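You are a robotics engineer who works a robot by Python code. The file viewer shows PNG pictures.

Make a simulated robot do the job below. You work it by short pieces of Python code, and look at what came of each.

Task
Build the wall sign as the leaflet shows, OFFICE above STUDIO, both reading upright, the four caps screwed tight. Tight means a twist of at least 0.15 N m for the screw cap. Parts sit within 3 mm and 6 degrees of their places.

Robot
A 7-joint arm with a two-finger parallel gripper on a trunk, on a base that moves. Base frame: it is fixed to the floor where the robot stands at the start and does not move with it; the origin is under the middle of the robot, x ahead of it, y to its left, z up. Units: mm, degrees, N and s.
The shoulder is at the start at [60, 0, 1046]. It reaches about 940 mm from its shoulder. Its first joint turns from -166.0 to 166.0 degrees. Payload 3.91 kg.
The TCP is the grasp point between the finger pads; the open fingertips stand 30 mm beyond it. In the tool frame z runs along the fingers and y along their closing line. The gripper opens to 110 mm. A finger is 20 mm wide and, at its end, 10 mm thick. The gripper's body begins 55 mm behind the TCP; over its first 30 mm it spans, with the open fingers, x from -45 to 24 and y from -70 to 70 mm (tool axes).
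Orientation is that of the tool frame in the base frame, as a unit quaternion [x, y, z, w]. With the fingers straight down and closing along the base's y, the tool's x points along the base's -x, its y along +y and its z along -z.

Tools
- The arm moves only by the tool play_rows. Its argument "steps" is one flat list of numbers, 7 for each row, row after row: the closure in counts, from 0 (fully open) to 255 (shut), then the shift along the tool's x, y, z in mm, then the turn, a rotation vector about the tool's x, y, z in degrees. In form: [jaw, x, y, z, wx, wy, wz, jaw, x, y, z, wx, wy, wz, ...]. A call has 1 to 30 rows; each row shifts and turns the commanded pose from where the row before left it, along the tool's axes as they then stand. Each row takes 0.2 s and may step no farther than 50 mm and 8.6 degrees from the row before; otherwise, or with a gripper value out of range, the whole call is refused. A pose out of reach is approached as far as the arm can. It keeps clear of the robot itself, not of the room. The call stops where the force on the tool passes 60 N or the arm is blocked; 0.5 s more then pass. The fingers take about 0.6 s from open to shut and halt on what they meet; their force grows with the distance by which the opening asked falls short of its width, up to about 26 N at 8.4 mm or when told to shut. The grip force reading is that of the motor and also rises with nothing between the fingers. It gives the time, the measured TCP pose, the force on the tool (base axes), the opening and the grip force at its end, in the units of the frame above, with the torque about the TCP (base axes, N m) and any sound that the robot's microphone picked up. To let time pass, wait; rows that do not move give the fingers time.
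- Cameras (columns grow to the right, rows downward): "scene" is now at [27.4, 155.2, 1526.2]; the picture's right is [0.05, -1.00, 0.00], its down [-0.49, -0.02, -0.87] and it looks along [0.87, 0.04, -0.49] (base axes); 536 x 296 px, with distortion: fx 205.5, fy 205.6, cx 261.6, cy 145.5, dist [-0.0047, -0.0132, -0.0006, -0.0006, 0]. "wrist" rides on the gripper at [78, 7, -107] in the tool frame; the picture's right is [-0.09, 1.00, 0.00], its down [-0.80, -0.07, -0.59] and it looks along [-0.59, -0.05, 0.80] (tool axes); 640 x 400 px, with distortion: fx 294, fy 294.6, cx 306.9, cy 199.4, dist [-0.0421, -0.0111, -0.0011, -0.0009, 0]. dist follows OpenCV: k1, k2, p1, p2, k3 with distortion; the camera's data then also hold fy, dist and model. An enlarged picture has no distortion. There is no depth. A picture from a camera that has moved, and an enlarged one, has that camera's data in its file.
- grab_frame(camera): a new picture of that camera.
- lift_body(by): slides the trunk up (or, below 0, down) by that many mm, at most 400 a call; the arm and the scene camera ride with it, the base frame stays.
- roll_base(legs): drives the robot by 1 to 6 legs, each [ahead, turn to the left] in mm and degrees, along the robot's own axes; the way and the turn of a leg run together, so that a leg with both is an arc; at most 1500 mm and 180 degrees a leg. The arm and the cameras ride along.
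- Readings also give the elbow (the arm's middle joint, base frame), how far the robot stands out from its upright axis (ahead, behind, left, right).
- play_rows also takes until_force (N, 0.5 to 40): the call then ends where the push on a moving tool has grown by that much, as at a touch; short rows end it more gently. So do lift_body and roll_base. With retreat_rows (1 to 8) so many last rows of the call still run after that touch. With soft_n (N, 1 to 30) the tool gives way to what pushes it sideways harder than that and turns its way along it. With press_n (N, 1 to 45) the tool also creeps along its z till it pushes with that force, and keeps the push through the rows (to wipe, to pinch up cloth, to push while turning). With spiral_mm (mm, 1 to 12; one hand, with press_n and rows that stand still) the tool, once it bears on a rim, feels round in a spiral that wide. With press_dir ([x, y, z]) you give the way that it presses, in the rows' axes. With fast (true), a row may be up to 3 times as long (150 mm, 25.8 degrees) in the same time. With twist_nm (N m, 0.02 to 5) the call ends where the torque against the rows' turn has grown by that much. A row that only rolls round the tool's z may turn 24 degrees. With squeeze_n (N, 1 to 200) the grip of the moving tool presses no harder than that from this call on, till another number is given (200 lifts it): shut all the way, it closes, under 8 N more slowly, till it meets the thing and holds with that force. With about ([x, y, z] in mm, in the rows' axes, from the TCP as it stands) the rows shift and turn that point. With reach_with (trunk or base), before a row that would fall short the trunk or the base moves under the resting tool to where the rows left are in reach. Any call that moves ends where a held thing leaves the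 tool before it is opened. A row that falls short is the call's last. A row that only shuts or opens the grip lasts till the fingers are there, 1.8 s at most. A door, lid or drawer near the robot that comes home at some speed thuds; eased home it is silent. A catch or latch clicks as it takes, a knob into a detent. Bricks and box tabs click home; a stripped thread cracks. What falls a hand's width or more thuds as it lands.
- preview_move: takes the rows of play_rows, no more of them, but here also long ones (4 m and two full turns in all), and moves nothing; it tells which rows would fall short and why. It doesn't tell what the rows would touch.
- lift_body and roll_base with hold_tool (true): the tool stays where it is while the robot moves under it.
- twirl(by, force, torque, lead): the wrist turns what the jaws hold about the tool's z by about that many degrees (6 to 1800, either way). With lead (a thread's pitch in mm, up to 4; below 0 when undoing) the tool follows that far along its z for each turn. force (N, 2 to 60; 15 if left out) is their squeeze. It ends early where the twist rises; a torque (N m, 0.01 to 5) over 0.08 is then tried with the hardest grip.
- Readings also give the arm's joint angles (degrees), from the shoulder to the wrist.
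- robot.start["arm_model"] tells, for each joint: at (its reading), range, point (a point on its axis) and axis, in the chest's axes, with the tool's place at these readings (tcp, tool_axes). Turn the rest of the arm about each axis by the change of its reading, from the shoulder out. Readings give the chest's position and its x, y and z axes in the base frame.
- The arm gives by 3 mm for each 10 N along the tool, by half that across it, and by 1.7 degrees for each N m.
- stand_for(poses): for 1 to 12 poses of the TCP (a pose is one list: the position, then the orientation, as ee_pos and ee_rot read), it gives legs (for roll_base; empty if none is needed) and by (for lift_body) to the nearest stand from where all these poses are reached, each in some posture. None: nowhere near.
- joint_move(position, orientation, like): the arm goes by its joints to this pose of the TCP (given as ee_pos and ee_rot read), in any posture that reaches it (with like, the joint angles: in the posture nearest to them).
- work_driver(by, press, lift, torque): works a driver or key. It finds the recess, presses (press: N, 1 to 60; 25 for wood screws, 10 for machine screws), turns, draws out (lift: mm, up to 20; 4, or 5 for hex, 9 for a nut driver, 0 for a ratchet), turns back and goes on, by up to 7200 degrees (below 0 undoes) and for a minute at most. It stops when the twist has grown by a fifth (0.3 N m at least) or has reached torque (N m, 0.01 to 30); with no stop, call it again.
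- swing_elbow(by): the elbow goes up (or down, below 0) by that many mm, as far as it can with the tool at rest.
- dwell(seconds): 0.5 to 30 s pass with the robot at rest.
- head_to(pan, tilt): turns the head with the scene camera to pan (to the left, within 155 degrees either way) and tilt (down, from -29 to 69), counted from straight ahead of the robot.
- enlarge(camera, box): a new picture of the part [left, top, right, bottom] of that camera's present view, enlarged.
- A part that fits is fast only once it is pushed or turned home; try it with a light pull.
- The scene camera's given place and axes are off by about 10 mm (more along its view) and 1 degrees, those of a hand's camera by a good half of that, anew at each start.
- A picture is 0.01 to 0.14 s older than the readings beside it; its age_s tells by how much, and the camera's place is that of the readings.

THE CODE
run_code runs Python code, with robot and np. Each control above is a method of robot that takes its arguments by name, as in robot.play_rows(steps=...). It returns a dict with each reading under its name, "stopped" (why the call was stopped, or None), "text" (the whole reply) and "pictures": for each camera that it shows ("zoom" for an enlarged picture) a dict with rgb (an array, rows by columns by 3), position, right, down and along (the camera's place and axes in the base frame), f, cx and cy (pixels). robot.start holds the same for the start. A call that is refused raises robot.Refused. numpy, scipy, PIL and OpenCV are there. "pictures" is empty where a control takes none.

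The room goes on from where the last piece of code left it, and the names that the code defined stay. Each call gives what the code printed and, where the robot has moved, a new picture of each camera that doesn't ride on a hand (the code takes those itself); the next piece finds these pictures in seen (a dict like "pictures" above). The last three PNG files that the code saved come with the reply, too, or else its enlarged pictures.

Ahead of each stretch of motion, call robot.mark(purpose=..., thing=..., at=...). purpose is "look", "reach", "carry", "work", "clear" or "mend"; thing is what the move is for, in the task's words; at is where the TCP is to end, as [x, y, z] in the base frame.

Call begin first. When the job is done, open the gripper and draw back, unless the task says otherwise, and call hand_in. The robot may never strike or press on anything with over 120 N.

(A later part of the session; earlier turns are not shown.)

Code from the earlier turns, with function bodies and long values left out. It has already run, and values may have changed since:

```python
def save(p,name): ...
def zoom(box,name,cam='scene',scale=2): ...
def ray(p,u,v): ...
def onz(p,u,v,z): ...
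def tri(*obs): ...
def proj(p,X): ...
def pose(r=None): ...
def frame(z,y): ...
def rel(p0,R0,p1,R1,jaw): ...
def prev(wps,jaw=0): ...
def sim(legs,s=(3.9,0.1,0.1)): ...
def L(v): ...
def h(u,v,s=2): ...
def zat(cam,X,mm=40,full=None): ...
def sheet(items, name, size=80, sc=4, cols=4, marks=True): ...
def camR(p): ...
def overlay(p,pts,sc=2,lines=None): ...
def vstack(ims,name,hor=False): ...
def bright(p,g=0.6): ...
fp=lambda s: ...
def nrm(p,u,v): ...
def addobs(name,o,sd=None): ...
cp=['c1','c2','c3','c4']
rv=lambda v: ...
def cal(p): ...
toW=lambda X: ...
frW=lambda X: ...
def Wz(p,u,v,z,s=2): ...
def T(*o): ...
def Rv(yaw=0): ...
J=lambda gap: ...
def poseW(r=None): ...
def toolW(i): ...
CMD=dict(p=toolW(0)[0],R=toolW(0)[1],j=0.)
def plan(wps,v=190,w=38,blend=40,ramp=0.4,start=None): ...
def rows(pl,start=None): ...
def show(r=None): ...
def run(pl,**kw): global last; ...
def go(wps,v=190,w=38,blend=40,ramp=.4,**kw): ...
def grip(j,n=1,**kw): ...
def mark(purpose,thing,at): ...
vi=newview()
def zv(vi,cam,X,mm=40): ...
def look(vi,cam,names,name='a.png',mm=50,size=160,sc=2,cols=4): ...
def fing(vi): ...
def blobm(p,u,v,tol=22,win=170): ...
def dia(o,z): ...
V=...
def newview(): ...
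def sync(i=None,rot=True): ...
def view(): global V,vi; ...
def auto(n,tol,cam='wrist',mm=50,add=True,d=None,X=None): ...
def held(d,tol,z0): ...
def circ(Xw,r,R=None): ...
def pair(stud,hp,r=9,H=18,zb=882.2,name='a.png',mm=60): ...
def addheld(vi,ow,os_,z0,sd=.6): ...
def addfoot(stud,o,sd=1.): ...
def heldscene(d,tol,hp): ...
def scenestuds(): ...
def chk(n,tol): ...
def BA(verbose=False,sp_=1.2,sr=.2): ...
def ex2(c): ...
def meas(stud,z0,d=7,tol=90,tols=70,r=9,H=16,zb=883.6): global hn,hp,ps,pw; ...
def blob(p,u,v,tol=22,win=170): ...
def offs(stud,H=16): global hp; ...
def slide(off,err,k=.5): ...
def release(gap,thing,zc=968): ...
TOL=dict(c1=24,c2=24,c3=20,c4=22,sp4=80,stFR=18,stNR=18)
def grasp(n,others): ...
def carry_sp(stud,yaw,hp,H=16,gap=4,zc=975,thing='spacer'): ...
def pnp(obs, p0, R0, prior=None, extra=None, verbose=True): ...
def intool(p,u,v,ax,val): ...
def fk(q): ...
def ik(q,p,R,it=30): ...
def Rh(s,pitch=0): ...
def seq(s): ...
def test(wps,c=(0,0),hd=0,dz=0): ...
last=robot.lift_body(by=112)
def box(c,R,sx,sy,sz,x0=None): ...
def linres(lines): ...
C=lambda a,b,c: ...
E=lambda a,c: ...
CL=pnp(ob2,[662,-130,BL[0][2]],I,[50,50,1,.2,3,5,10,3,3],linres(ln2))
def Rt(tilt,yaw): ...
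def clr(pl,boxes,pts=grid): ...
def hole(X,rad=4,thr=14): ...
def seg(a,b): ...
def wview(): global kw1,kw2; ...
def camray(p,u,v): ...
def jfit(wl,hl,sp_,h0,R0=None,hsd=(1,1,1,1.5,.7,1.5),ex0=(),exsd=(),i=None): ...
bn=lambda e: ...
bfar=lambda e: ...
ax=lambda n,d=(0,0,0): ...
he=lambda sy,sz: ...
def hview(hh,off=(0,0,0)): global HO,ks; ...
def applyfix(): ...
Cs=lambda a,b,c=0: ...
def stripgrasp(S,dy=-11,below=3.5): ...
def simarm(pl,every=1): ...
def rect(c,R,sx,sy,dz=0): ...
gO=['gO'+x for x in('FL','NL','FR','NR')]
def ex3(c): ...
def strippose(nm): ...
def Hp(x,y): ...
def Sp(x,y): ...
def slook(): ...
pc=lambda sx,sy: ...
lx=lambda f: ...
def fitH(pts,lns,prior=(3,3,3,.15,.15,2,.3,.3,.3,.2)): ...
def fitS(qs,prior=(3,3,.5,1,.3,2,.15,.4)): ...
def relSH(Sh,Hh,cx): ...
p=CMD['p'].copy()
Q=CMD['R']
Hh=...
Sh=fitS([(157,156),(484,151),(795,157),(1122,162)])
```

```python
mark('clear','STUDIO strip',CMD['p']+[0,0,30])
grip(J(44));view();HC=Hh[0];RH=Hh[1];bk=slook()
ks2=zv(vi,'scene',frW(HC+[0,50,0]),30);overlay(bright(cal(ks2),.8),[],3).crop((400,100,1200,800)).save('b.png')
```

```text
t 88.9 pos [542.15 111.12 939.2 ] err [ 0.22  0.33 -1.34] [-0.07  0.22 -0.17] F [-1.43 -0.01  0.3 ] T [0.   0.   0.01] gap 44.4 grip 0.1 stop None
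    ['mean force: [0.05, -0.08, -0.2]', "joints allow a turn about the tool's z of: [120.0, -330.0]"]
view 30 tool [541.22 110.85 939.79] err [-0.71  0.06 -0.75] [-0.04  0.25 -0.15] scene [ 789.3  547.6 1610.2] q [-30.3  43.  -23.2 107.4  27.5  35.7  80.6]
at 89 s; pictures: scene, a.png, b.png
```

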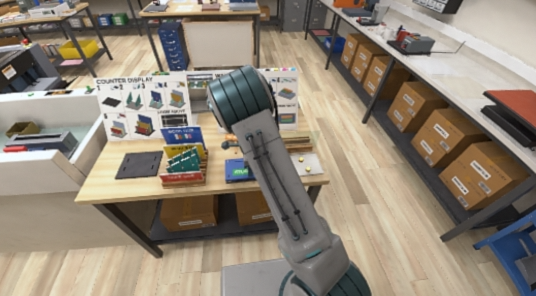

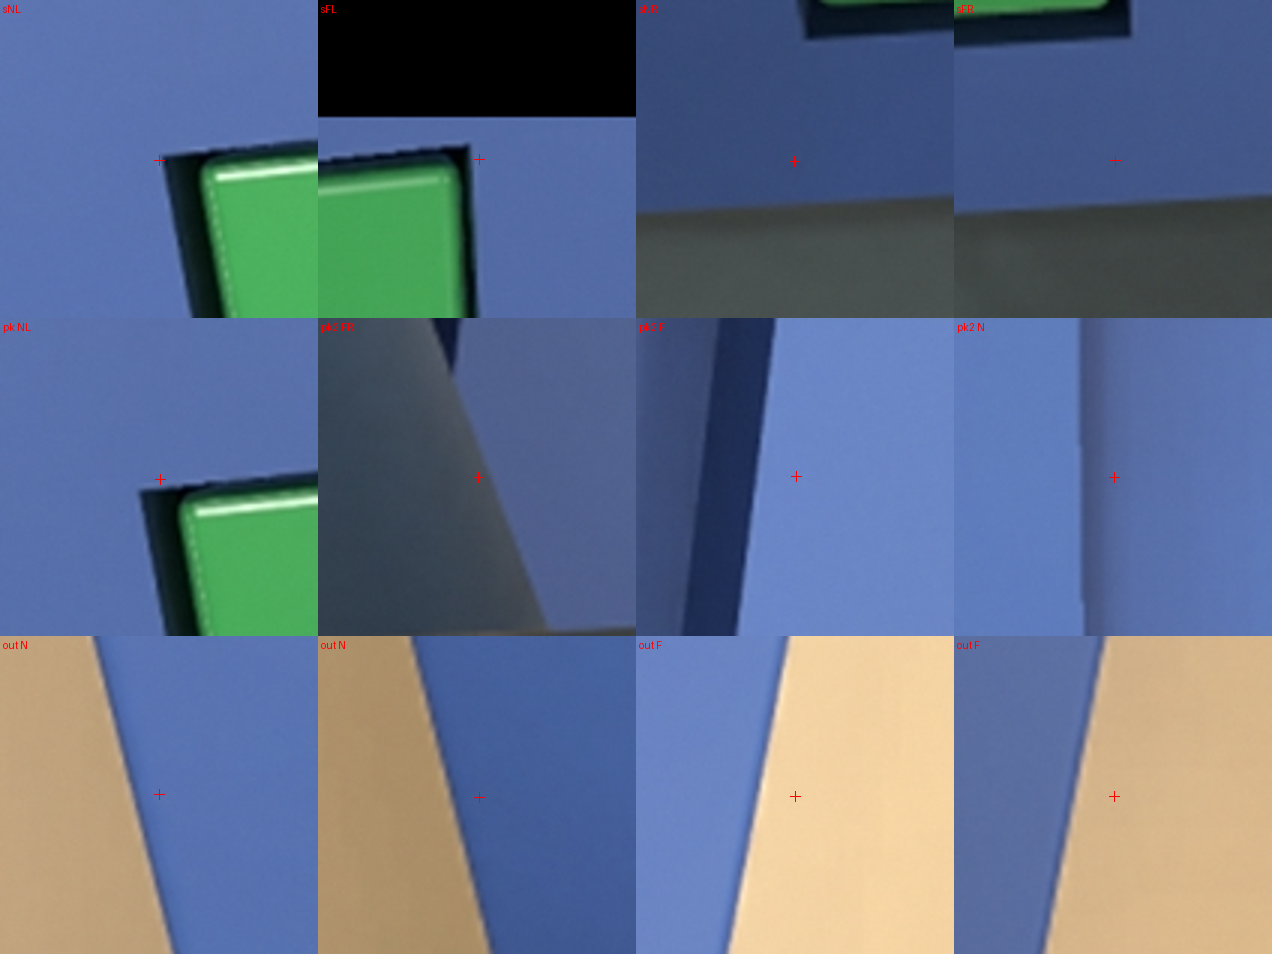

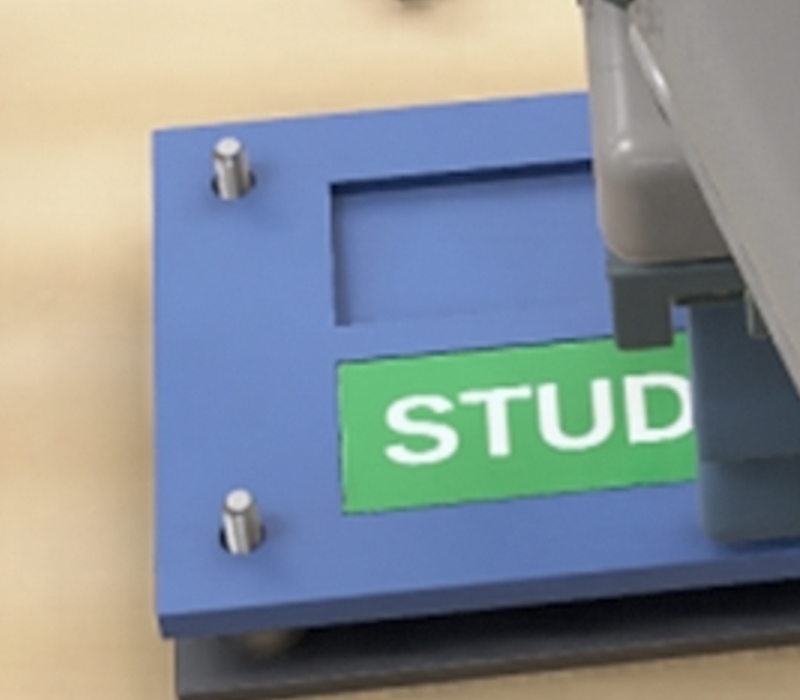

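```python
SO=strippose(gO);SO=(SO[0],rv([10,0,0])*rv([0,0,-4.92]))
tg,Rg=stripgrasp(SO,-10,2.8);up=-Rg.apply([0,0,1]);p=CMD['p'].copy()
pl=plan([(p+[5,0,30],),(tg+up*50,Rg),(tg+up*16,)],v=150,blend=20,ramp=.7)
print(robot.preview_move(steps=rows(pl))['text']);simarm(pl,4)
mark('reach','OFFICE strip',tg);run(pl);view()
bk=look(vi,'wrist',gO+['stFR','stFL'],'a.png',mm=25,size=106,sc=3)
overlay(cal(V['wrist']),[],2,[rect(*SO,33,124)]).save('b.png')
```

```text
size 32.831944254934676 123.65139077268472 z 903.2122994010125 903.3276542225315 881.490047718125 881.6063363282225
every row is in reach
[543. 111. 945.] tip [542. 111. 915.] cam [ 554.  206. 1055.] [-31.  43. -23. 107.  27.  36.  81.] 0.0 [ 313.  134. 1415.] [ 543.  111. 1150.]
[615. 116. 969.] tip [615. 117. 939.] cam [ 629.  204. 1084.] [-26.  47. -23.  92.  28.  47.  82.] 0.0 [ 340.  123. 1391.] [ 616.  105. 1174.]
[729. 124. 967.] tip [729. 128. 938.] cam [ 746.  201. 1090.] [-18.  63. -21.  59.  31.  63.  87.] 0.0 [ 403.   97. 1302.] [ 730.   95. 1170.]
[767. 133. 933.] tip [767. 138. 904.] cam [ 785.  206. 1058.] [-14.  74. -20.  40.  32.  69.  91.] 0.0 [ 429.   82. 1231.] [ 767.   97. 1135.]
t 92.0 pos [768.07 133.22 933.5 ] err [1.28 0.52 0.28] [-0.25  0.07  0.17] F [ 0.25 -0.26 -0.2 ] T [ 0.02 -0.05  0.03] gap 44.4 grip 0.0 stop None
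    ["joints allow a turn about the tool's z of: [80.0, -280.0]"]
view 31 tool [766.9  133.03 933.58] err [0.11 0.33 0.36] [-0.2   0.11  0.18] scene [ 789.2  547.7 1610.2] q [-13.9  74.  -19.8  39.5  31.   69.1  91.6]
at 92 s; pictures: scene, a.png, b.png
```

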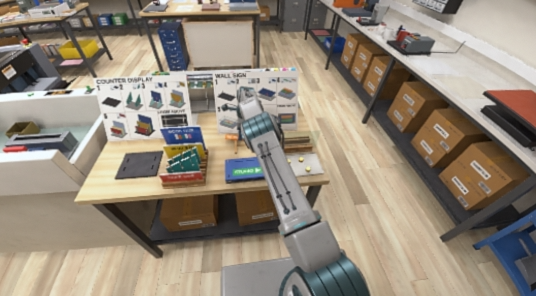

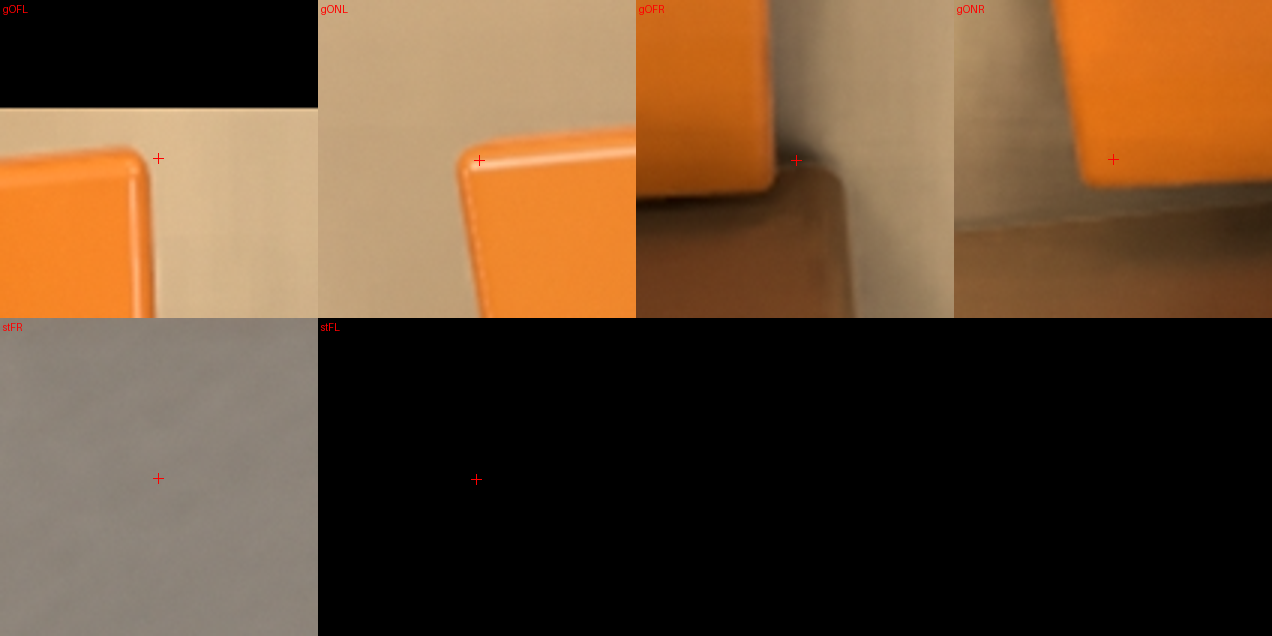

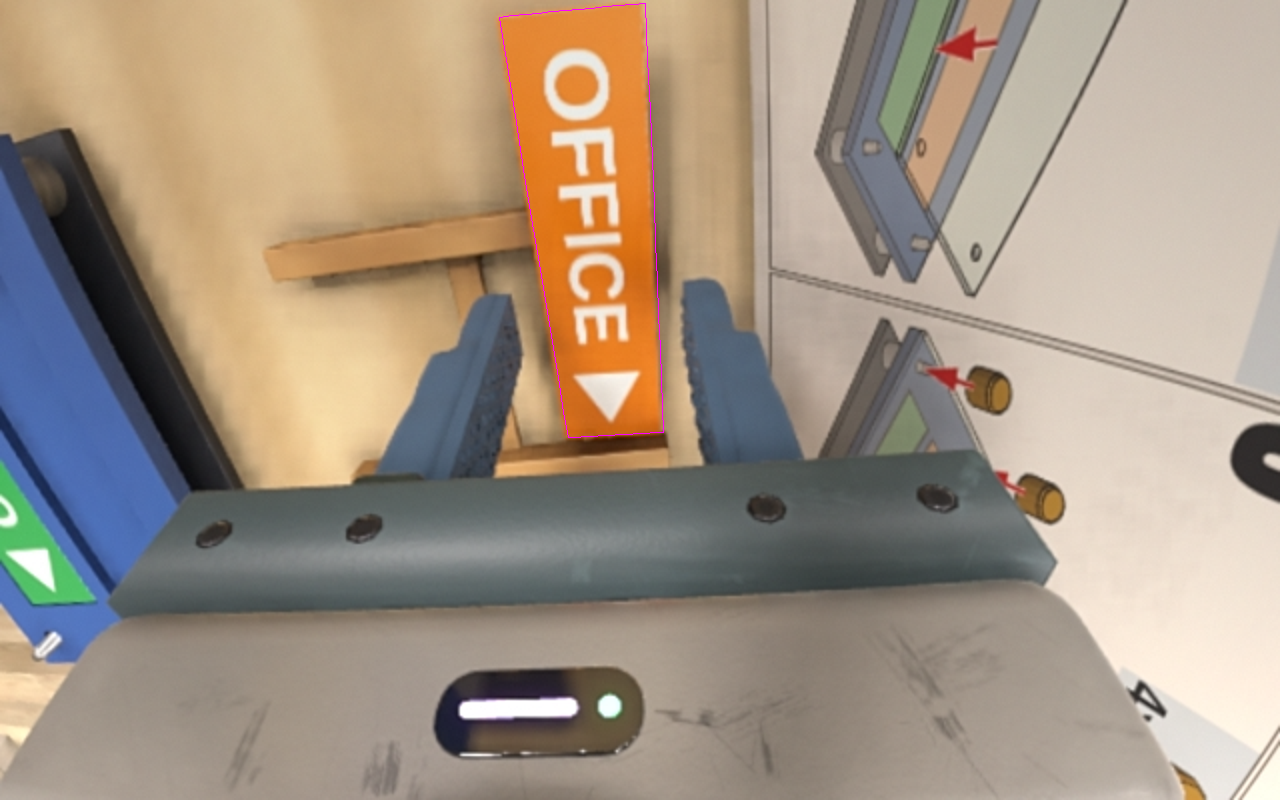

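```python
hS=np.array([10,0,43.2])
SO=fitS([(455,160),(148,158),(1083,188),(776,191)],prior=(3,3,3,1,.3,2,.05,.15));t,R=toolW(vi);print(R.inv().apply(SO[0]-t),(SO[1]*Rv(-90)*R.inv()).as_rotvec(degrees=True))
CMD['p']=CMD['p']+.7*(t-CMD['p']);CMD['R']=rv([-.15,.05,.1])*CMD['R']
tg,Rg=stripgrasp(SO,-10,2.9);mark('reach','OFFICE strip',tg)
go([(tg,Rg,J(40))],v=35);view();hS=np.array([10,0,27.1]);t,R=toolW(vi)
bk=look(vi,'wrist',[('sNL',Sp(62,-16.4)),('sFL',Sp(62,16.4)),('sNR',Sp(-62,-16.4)),('sFR',Sp(-62,16.4))],'a.png',mm=25,size=106,sc=3)
```

```text
pnp [767.13 149.84 893.67] [ 0.14 -0.35 -0.35  0.02 -0.05] sd [0.05 0.1  0.36 0.22 0.2  0.04 0.04 0.13] res [-0.  -0.9 -0.1  0.8  0.3  0.8 -0.2 -0.8 -0.2 -0.1  0.3  0.1 -1.2 -0.2  0.5 -0.3]
[ 9.77 -0.48 42.19] [ 0.14 -0.35 -0.35]
t 93.3 pos [765.94 134.27 918.1 ] err [-0.19 -1.08 -0.54] [-0.08  0.33 -0.12] F [ 0.07 -0.63  0.2 ] T [0.   0.   0.03] gap 41.2 grip 0.2 stop None
    ["joints allow a turn about the tool's z of: [80.0, -280.0]"]
view 32 tool [765.41 134.61 918.61] err [-0.72 -0.74 -0.03] [-0.07  0.33 -0.11] scene [ 789.4  547.5 1610.1] q [-14.1  74.9 -19.6  40.1  31.2  67.5  91.7]
at 93 s; pictures: scene, a.png
```

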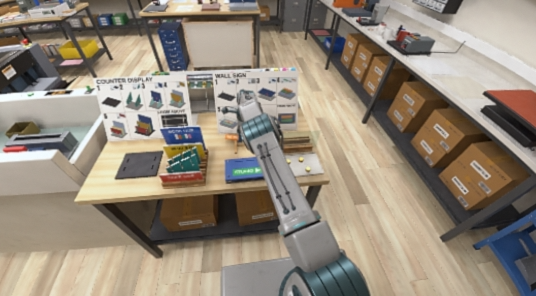

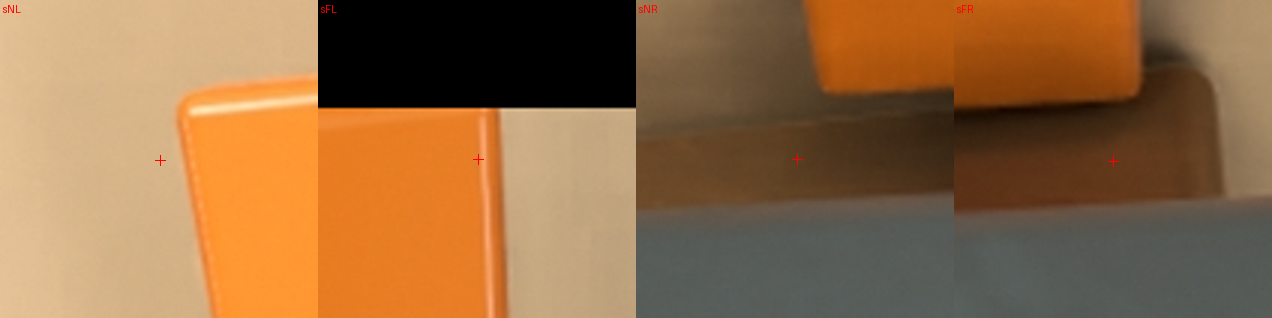

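```python
S_=fitS([(175,105),(498,99),(823,96),(1141,99)],prior=(3,3,3,1,.3,2,.05,.15));hS=R.inv().apply(S_[0]-t);print(hS)
assert hS[2]<28.3
grip(255,squeeze_n=10)
assert 29<last['finger_gap']<34
hS=np.array([hS[0]-.6,-.1,hS[2]]);HC=np.array([562.4,120.0,908.3]);RH=rv([0,0,-.2]);PF=HC+[21,0,0]
tg=PF+[0,0,3+4]-Rv(-90.2).apply(hS);p=CMD['p'].copy()
mark('carry','OFFICE strip',tg-[0,0,2])
go([(p+[0,-2,30],),(p+[-40,-10,52],Rv(-93)),(tg+[0,0,22],Rv(-90.2)),(tg,)],v=140,blend=18,ramp=.7)
view()
def slook():
    return look(vi,'wrist',[('sNL',Sp(62,-16.4)),('sFL',Sp(62,16.4)),('sNR',Sp(-62,-16.4)),('sFR',Sp(-62,16.4)),('pk NL',Hp(-38,62.4)),('pk FL',Hp(-4,62.4)),('pk N',Hp(-38,-20)),('pk2 NL',Hp(4,62.4)),
      ('out N',Hp(-54.7,55)),('out N',Hp(-54.7,-50)),('out F',Hp(54.7,50)),('out F',Hp(54.7,-5))],'a.png',mm=25,size=106,sc=3)
bk=slook();overlay(bright(cal(V['wrist']),.8),[],1).save('b.png')
```

```text
pnp [767.03 150.17 893.18] [ 0.26 -0.2   0.12  0.   -0.  ] sd [0.05 0.1  0.33 0.2  0.19 0.04 0.04 0.13] res [ 0.1  0.2  0.  -0.2 -0.1  0.4 -0.1 -0.3  0.2  0.4 -0.1  0.3 -0.7  0.1  0.  -0. ]
[11.06  0.64 27.72]
t 94.3 pos [765.16 134.94 918.5 ] err [-0.97 -0.41 -0.14] [ 0.27  0.28 -0.11] F [-0.05  0.73  0.7 ] T [-0.03 -0.01 -0.01] gap 32.5 grip 8.3 stop None
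    ['mean force: [0.22, 0.09, 0.18]', "joints allow a turn about the tool's z of: [80.0, -280.0]"]
t 97.0 pos [581.89 109.25 941.2 ] err [-1.58 -0.28 -1.82] [ 0.11 -0.01 -0.1 ] F [ 0.27 -0.67 -0.1 ] T [ 0.01 -0.   -0.04] gap 32.3 grip 8.3 stop None
    ["joints allow a turn about the tool's z of: [120.0, -320.0]"]
view 33 tool [582.13 109.08 941.14] err [-1.33 -0.45 -1.88] [ 0.13 -0.02 -0.06] scene [ 789.2  547.6 1609.8] q [-28.9  46.8 -24.2  99.2  27.8  40.   80.2]
at 97 s; pictures: scene, a.png, b.png
```

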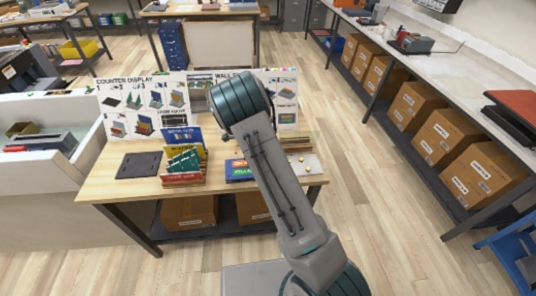

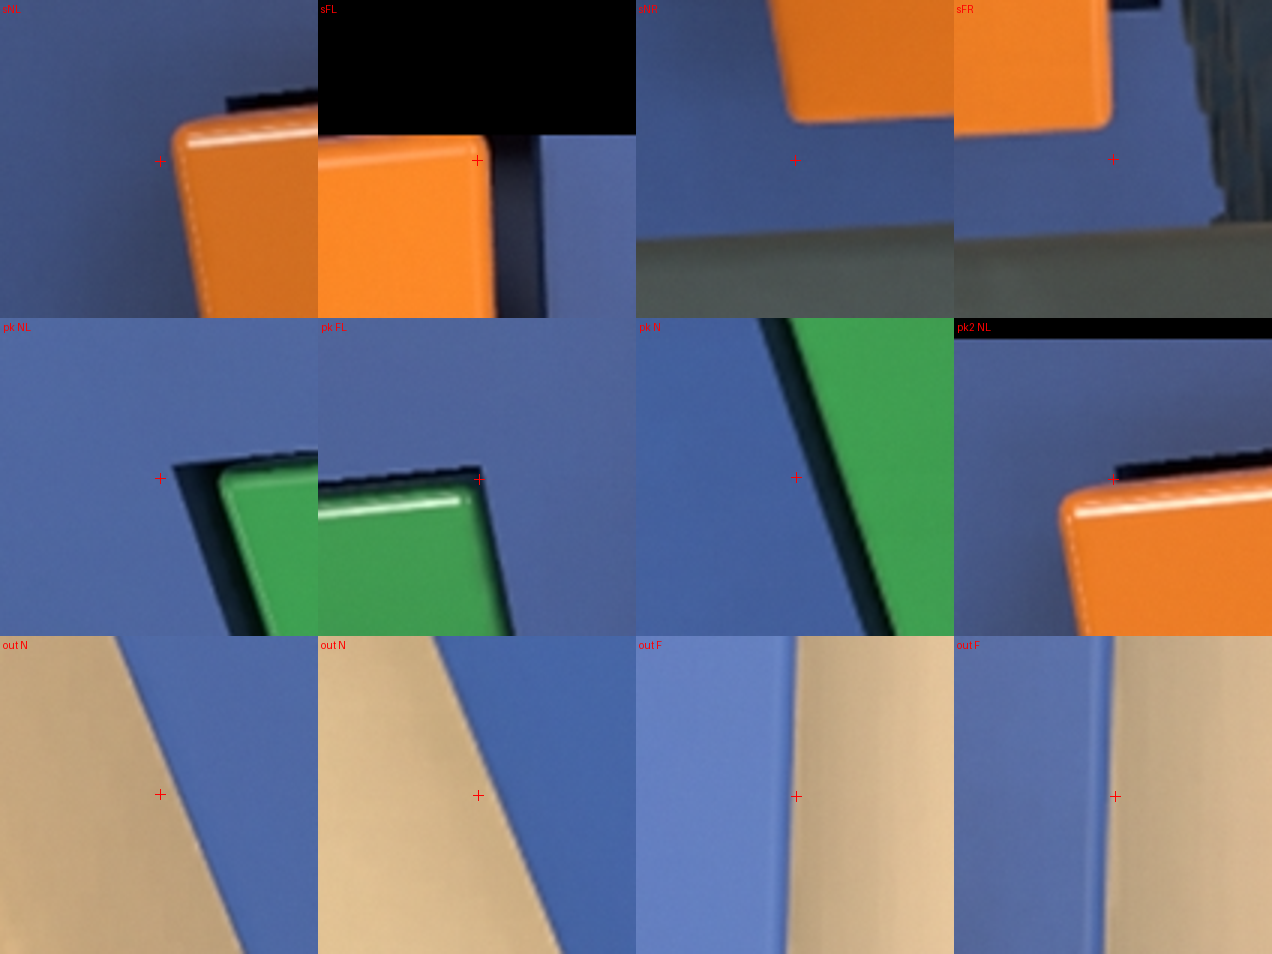

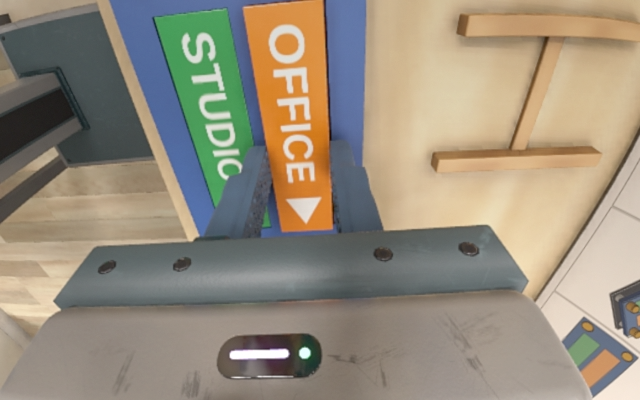

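```python
Hh=fitH([((172,466),pc(-1,1)),((481,466),lambda e:[-4-e[1],62.5+e[2],0]),((1115,467),lambda e:[4+e[1],62.5+e[2],0]),((1161,8),pc(1,-1))],[((543,220),lx(lambda e:38+e[0])),((813,477),lx(lambda e:-38-e[0])),
   ((180,796),lx(lambda e:-54.7-e[3])),((498,796),lx(lambda e:-54.7-e[3])),((792,796),lx(lambda e:54.8+e[3])),((1110,796),lx(lambda e:54.8+e[3]))])
Sh=fitS([(169,134),(489,143),(792,124),(1112,127)],prior=(3,3,.5,1,.3,2,.05,.15))
d,w=relSH(Sh,Hh,21);t,R=toolW(vi);SinT=(R.inv().apply(Sh[0]-t),R.inv()*Sh[1]);print(SinT[0])
```

```text
pnp [562.26 120.17 907.32] [ 0.12 -0.13 -0.04 -0.05  0.01 -0.06  0.04] sd [0.09 0.18 0.4  0.05 0.09 0.02 0.11 0.03 0.17 0.15] res [ 0.  -0.8  0.   0.6 -0.   0.1  0.8 -0.  -0.   0.1 -0.3  0.8 -0.9 -0.  -0.2  0.  -0.2  0.2  0.1 -0.6  0.2  0.7 -0.   0.7]
pnp [582.2  120.08 913.19] [ 0.21 -0.13 -0.15 -0.01 -0.04] sd [0.04 0.13 0.27 0.2  0.19 0.03 0.04 0.12] res [ 0.1  1.3  0.3 -1.3 -0.   0.2 -0.5 -0.1  0.   0.2 -0.5  0.2 -0.4 -0.1 -0.1 -0.2]
[-17.32  62.02   3.06]
[15.58 61.92  3.07]
[-17.68 -61.88   2.58]
[ 15.22 -61.98   2.59]
offset [-1.05  0.01  2.83] [ 0.22 -0.01 -0.17]
[10.94  0.01 27.98]
at 97 s; pictures: none, as the robot has not moved
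```

```python
p=CMD['p'].copy();Q=rv([0,0,.1])*CMD['R']
run([(p+[.45,0,-.5],Q,255),(p+[.9,0,-1.0],Q,255)])
view();hS=SinT[0];HC=Hh[0];RH=Hh[1];bk=slook()
```

```text
t 97.7 pos [583.33 108.34 940.7 ] err [-1.03 -1.19 -1.32] [-0.01 -0.11 -0.2 ] F [ 0.69 -0.14 -1.  ] T [-0.01  0.    0.  ] gap 32.3 grip 8.0 stop None
    ["joints allow a turn about the tool's z of: [120.0, -320.0]"]
view 34 tool [583.39 108.27 940.67] err [-0.97 -1.26 -1.35] [ 0.04 -0.09 -0.16] scene [ 789.4  547.6 1609.8] q [-28.8  46.9 -24.1  99.2  27.9  39.9  80.1]
at 98 s; pictures: scene, a.png
```

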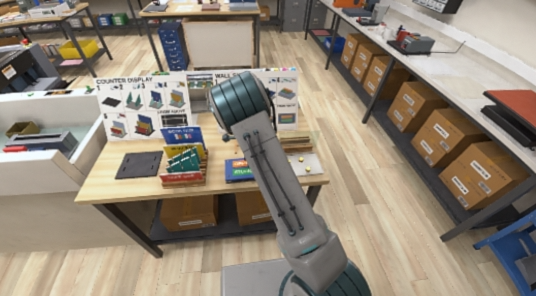

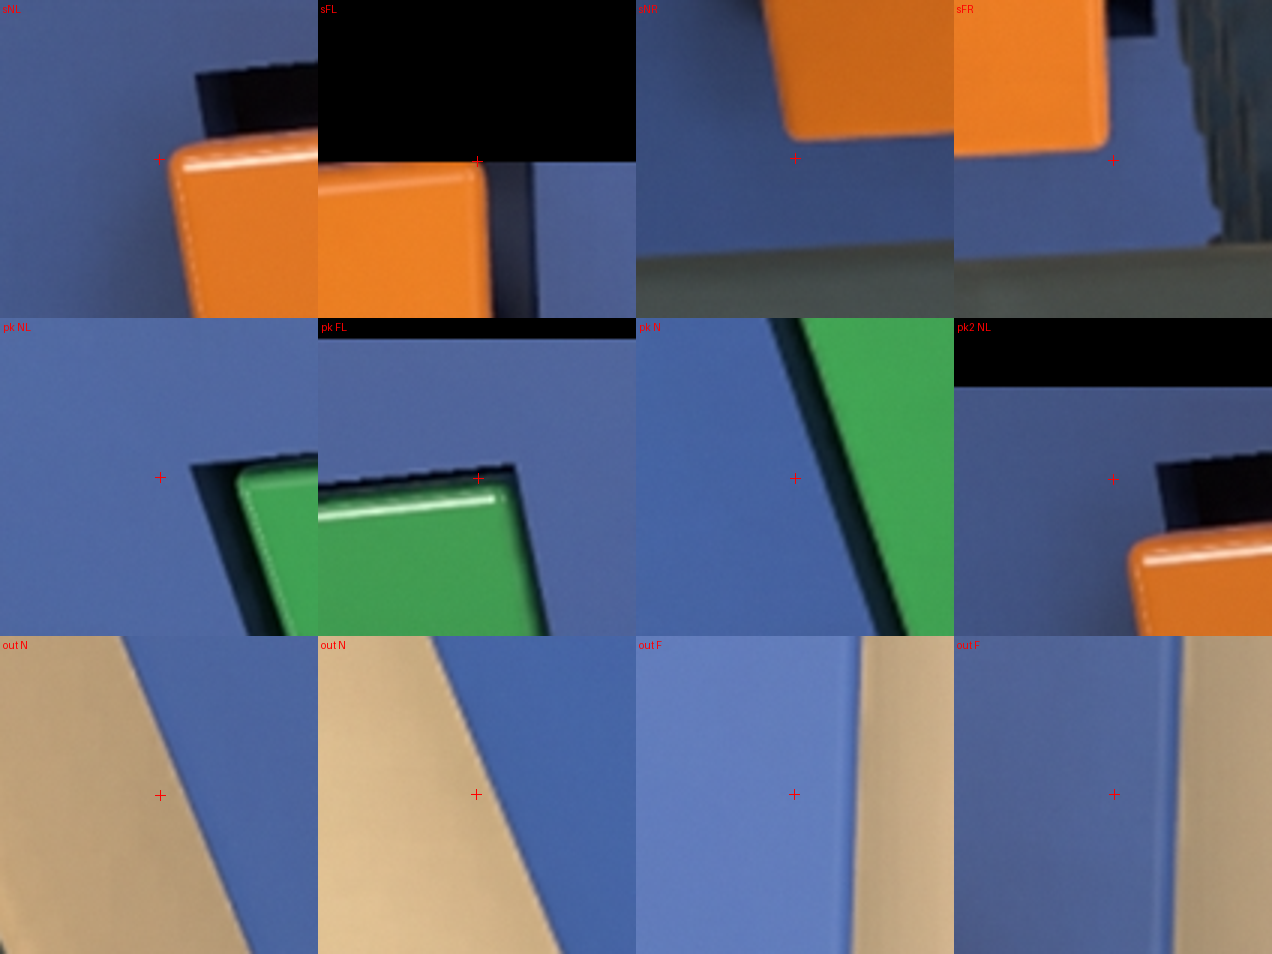

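```python
def fitO(a,b,c,d_,e1,e2,o):
    global Hh,Sh
    Hh=fitH([(a,pc(-1,1)),(b,lambda e:[-4-e[1],62.5+e[2],0])]+([(c,lambda e:[4+e[1],62.5+e[2],0])] if c else [])+([(d_,pc(1,-1))] if d_ else []),([((e1,220),lx(lambda e:38+e[0]))] if e1 else [])+[((e2,477),lx(lambda e:-38-e[0])),
     ((o[0],796),lx(lambda e:-54.7-e[3])),((o[1],796),lx(lambda e:-54.7-e[3])),((o[2],796),lx(lambda e:54.8+e[3])),((o[3],796),lx(lambda e:54.8+e[3]))])
    t,R=toolW(vi);Sh=(t+R.apply(SinT[0]),R*SinT[1]);return relSH(Sh,Hh,21)
d,w=fitO((189,466),(515,465),(1155,465),(1156,35),535,823,(186,497,856,1178))
```

```text
pnp [563.38 120.29 908.2 ] [-0.08 -0.03  0.   -0.02  0.02 -0.04  0.04] sd [0.09 0.18 0.39 0.05 0.09 0.02 0.11 0.03 0.17 0.15] res [-0.3 -0.3  0.   0.2 -0.   0.2  0.3  0.   0.4  0.   0.3 -0.6 -0.2  0.  -0.1  0.1 -0.1  0.2  0.  -0.6 -0.1  0.3 -0.3  0.5]
[-17.13  61.03   1.66]
[15.77 60.93  1.7 ]
[-17.51 -62.86   1.19]
[ 15.39 -62.96   1.22]
offset [-0.87 -0.98  1.44] [ 0.22 -0.06 -0.17]
at 98 s; pictures: none, as the robot has not moved
```

```python
p=CMD['p'].copy();Q=rv([0,0,.05])*CMD['R']
run([(p+[.4,.45,.15],Q,255),(p+[.8,.85,.3],Q,255)])
view();HC=Hh[0];RH=Hh[1];bk=slook()
```

```text
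t 98.5 pos [583.26 109.48 940.6 ] err [-1.9  -0.91 -1.72] [ 0.    0.   -0.13] F [ 0.1  -0.02  0.2 ] T [ 0.02 -0.01  0.04] gap 32.3 grip 8.6 stop None
    ["joints allow a turn about the tool's z of: [120.0, -320.0]"]
view 35 tool [583.24 110.14 940.4 ] err [-1.92 -0.24 -1.92] [ 0.02 -0.02 -0.17] scene [ 789.5  547.6 1609.8] q [-29.   47.  -24.2  98.8  27.8  40.2  80.4]
at 98 s; pictures: scene, a.png
```

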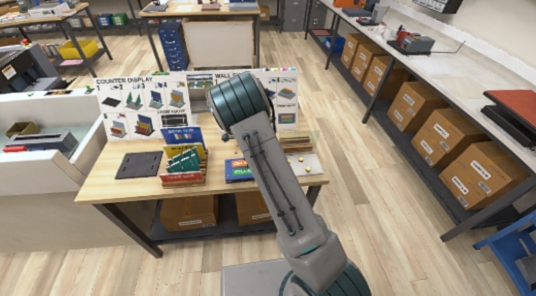

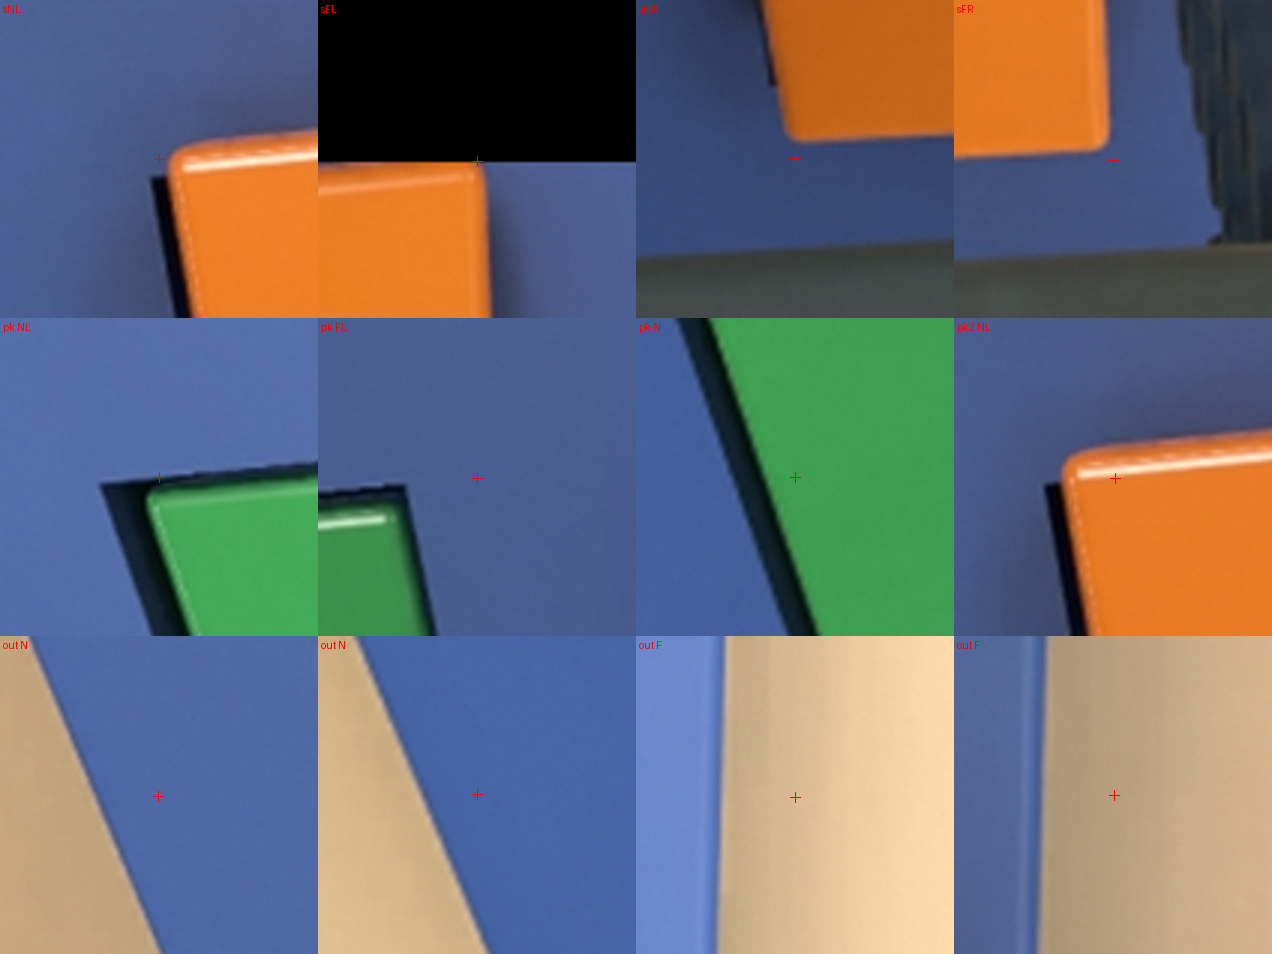

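```python
d,w=fitO((99,484),(406,485),(1043,485),None,None,733,(96,421,721,1043))
```

```text
pnp [561.7  120.21 907.95] [-0.09  0.01  0.03 -0.04 -0.   -0.    0.  ] sd [0.11 0.3  0.48 0.07 0.09 0.03 0.13 0.03 0.3  0.18] res [-0.1 -0.  -0.  -0.   0.   0.1 -0.6 -0.  -0.1 -0.6  0.   0.  -0.1 -0.  -0.   0.  -0.1  0.1 -0.1 -0.2  0.2]
[-15.66  62.96   1.74]
[17.24 62.87  1.73]
[-16.01 -60.93   1.12]
[ 16.89 -61.03   1.12]
offset [0.61 0.95 1.43] [ 0.29  0.   -0.16]
at 98 s; pictures: none, as the robot has not moved
```

```python
p=CMD['p'].copy();Q=CMD['R']
run([(p+[-.25,-.35,0],Q,255),(p+[-.5,-.7,0],Q,255)])
view();HC=Hh[0];RH=Hh[1];bk=slook()
```

```text
t 99.1 pos [583.26 108.97 942.3 ] err [-1.4  -0.72 -0.02] [ 0.1  -0.13 -0.25] F [ 1.02 -0.52 -0.1 ] T [-0.   -0.02 -0.03] gap 32.3 grip 8.5 stop None
    ["joints allow a turn about the tool's z of: [120.0, -320.0]"]
view 36 tool [582.77 109.21 941.9 ] err [-1.89 -0.48 -0.42] [ 0.11 -0.15 -0.21] scene [ 789.3  547.7 1609.8] q [-28.9  46.8 -24.2  99.1  27.8  40.   80.2]
at 99 s; pictures: scene, a.png
```

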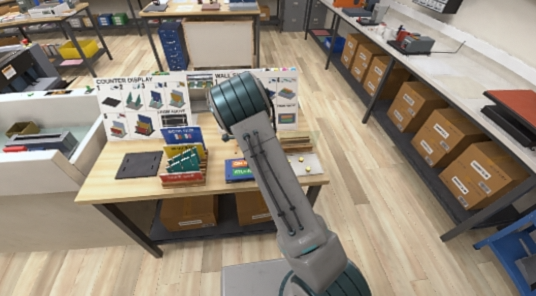

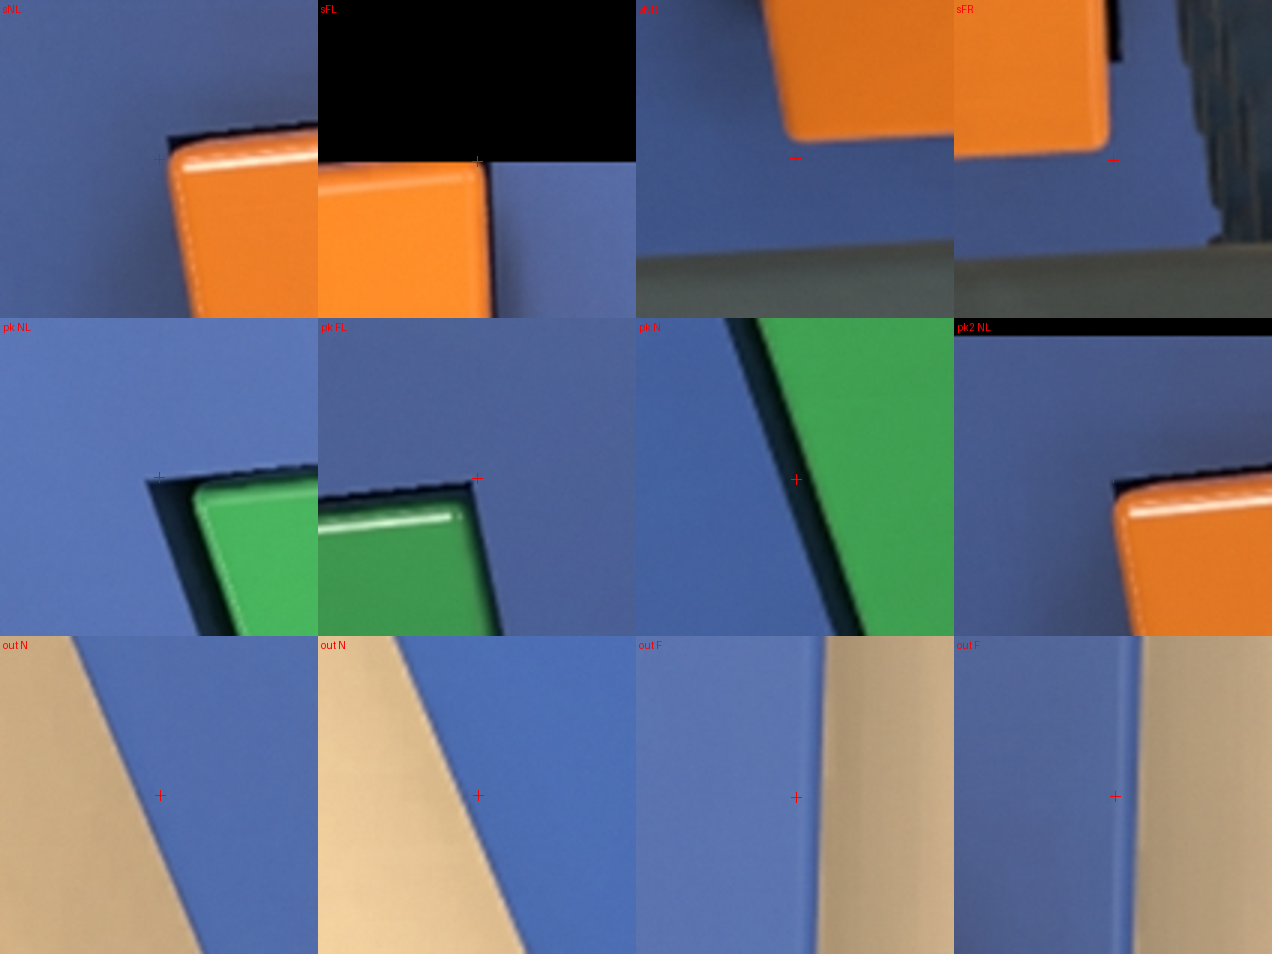

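```python
d,w=fitO((145,482),(472,481),(1112,481),(1122,61),492,778,(137,460,821,1138))
if abs(d[0])+abs(w[2])*1.08<.45 and abs(d[1])<.4:
    mark('clear','OFFICE strip',CMD['p']+[0,0,30])
    grip(J(42));view();HC=Hh[0];RH=Hh[1];bk=slook()
    ks2=zv(vi,'scene',frW(HC+[0,50,0]),30);overlay(bright(cal(ks2),.8),[],3).crop((400,100,1200,800)).save('b.png')
```

```text
pnp [561.84 120.17 909.11] [ 0.06 -0.08 -0.03 -0.01  0.01 -0.09  0.06] sd [0.09 0.18 0.39 0.05 0.09 0.02 0.11 0.03 0.17 0.15] res [-0.  -0.6 -0.2  0.7 -0.3 -0.1  0.5  0.   0.  -0.   0.4  0.4 -0.6 -0.  -0.   0.  -0.3  0.3 -0.6 -1.2  0.   0.9  0.3  0.5]
[-16.17  62.13   2.07]
[16.73 62.03  2.09]
[-16.55 -61.77   1.39]
[ 16.35 -61.87   1.42]
offset [0.09 0.11 1.74] [ 0.31 -0.04 -0.18]
t 99.7 pos [581.86 107.12 941.5 ] err [-2.81 -2.57 -0.82] [ 0.1  -0.13 -0.25] F [-0.35 -0.23  0.5 ] T [-0.   -0.01 -0.01] gap 41.4 grip 0.1 stop None
    ['mean force: [0.25, 0.12, 0.06]', "joints allow a turn about the tool's z of: [120.0, -320.0]"]
view 37 tool [582.14 107.35 941.57] err [-2.53 -2.33 -0.75] [ 0.1  -0.09 -0.2 ] scene [ 789.3  547.5 1609.8] q [-28.8  46.8 -24.2  99.1  27.8  40.   80.1]
at 100 s; pictures: scene, a.png, b.png
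```

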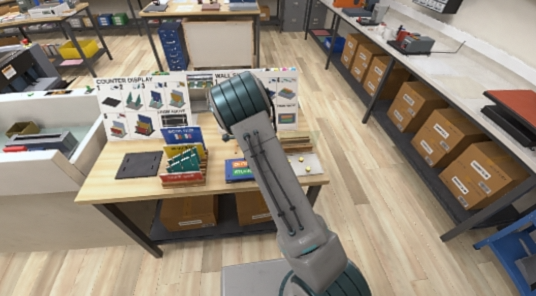

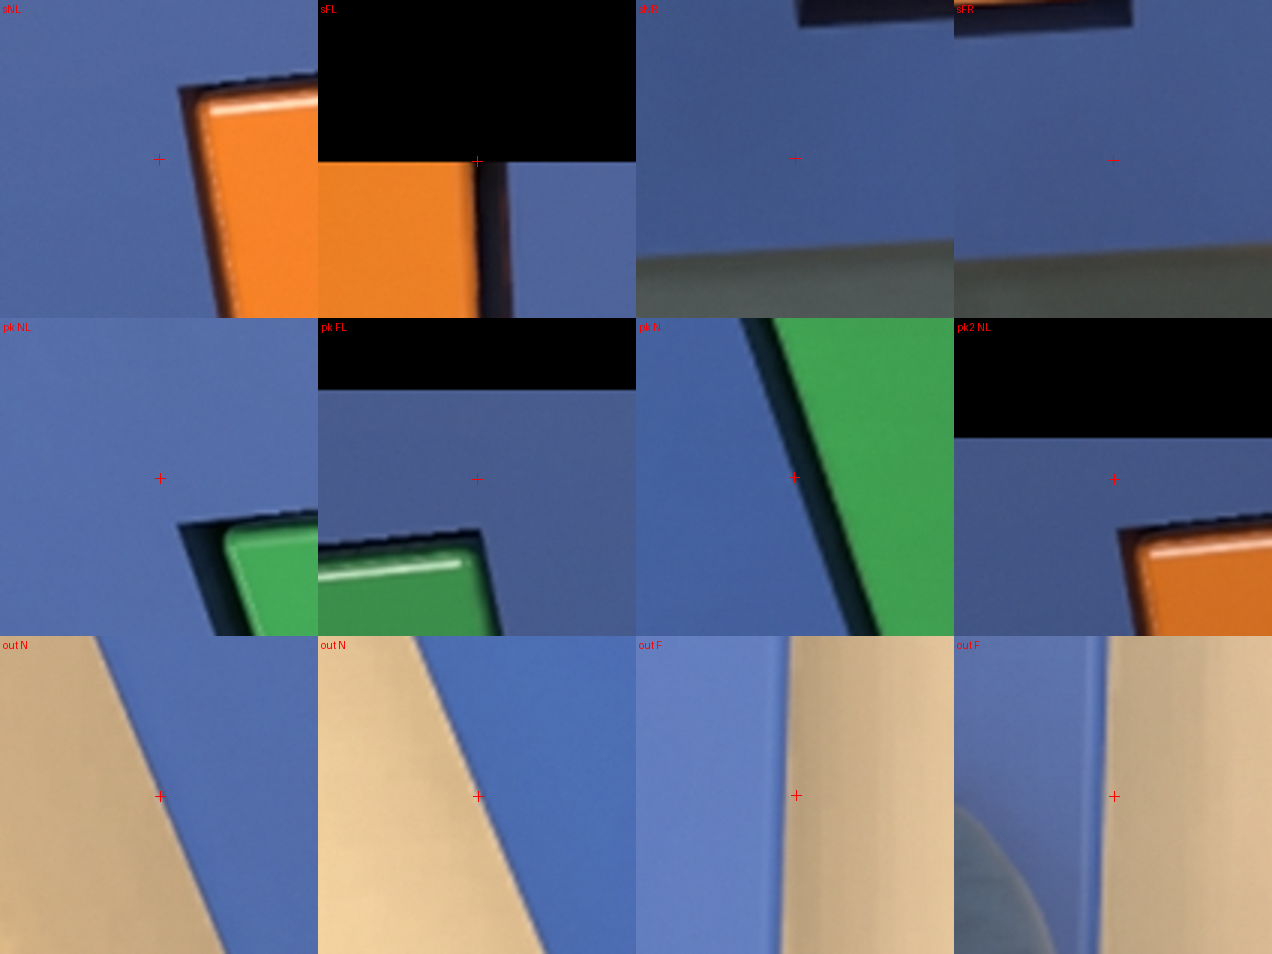

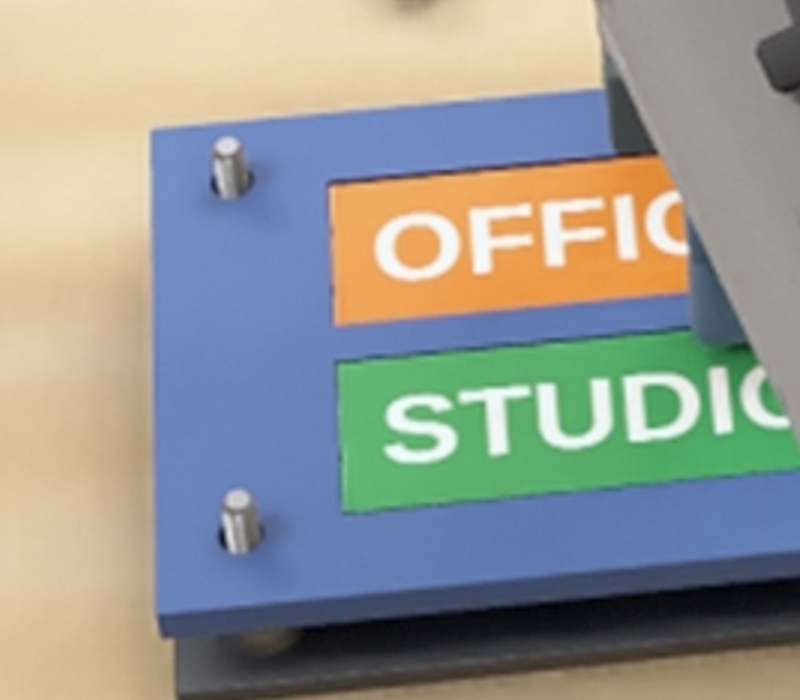

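```python
CMD['p']=CMD['p']+[-.9,-.5,-.5]
Rp=Rv(-91.4);tg=np.array([664.0,-129.3,1012]);p=CMD['p'].copy()
pl=plan([(p+[3,-5,50],),([640,-20,1075],Rp,J(24)),(tg+[0,0,60],),(tg+[0,0,28],)],v=180,blend=30,ramp=.7)
print([a[0].round() for a in pl],robot.preview_move(steps=rows(pl))['text'])
mark('reach','clear cover',tg);run(pl,squeeze_n=200);view()
print([auto(m,TOL[m],mm=70) is not None for m in cp]);scenestuds();BA();t,R=toolW(vi);print(t-CMD['p'],(R*CMD['R'].inv()).as_rotvec(degrees=True))
kc=zv(vi,'wrist',frW([660,-110,993]),110);kcs=zv(vi,'scene',frW([662,-30,945]),100)
overlay(cal(kc),[],2,box(*CL,3.5,190,108,0)[:1]).save('a.png');overlay(cal(kcs),[],2,box(*CL,3.5,190,108,0)[:1]).save('b.png')
```

```text
[array([584., 109., 947.]), array([585., 107., 962.]), array([588., 101., 986.]), array([ 598.,   77., 1010.]), array([ 610.,   49., 1028.]), array([ 622.,   22., 1047.]), array([ 634.,   -7., 1065.]), array([ 644.,  -39., 1074.]), array([ 652.,  -74., 1074.]), array([ 659., -109., 1072.]), array([ 664., -129., 1060.]), array([ 664., -129., 1045.]), array([ 664., -129., 1040.])] every row is in reach
t 102.7 pos [ 661.44 -130.68 1039.7 ] err [-2.56 -1.38 -0.3 ] [ 0.24  0.09 -0.16] F [0.34 0.65 0.8 ] T [0.01 0.01 0.01] gap 23.4 grip 0.0 stop None
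    ["joints allow a turn about the tool's z of: [120.0, -280.0]"]
view 38 tool [ 662.07 -130.02 1039.69] err [-1.93 -0.72 -0.31] [ 0.27  0.06 -0.17] scene [ 789.2  547.6 1609.8] q [ -3.6  48.6 -27.9  76.1  23.8  61.2  63.9]
[False, True, True, True]
chi2 195.4 619 wrist [-1.19  4.25 -5.79  0.41 -0.1  -0.41] scene [-1.71 -0.57 -4.74 -0.04  0.57 -0.58] [-0.3   0.05  0.04  0.  ]
[-1.21 -0.73 -0.64] [ 0.25 -0.   -0.22]
at 103 s; pictures: scene, a.png, b.png
```

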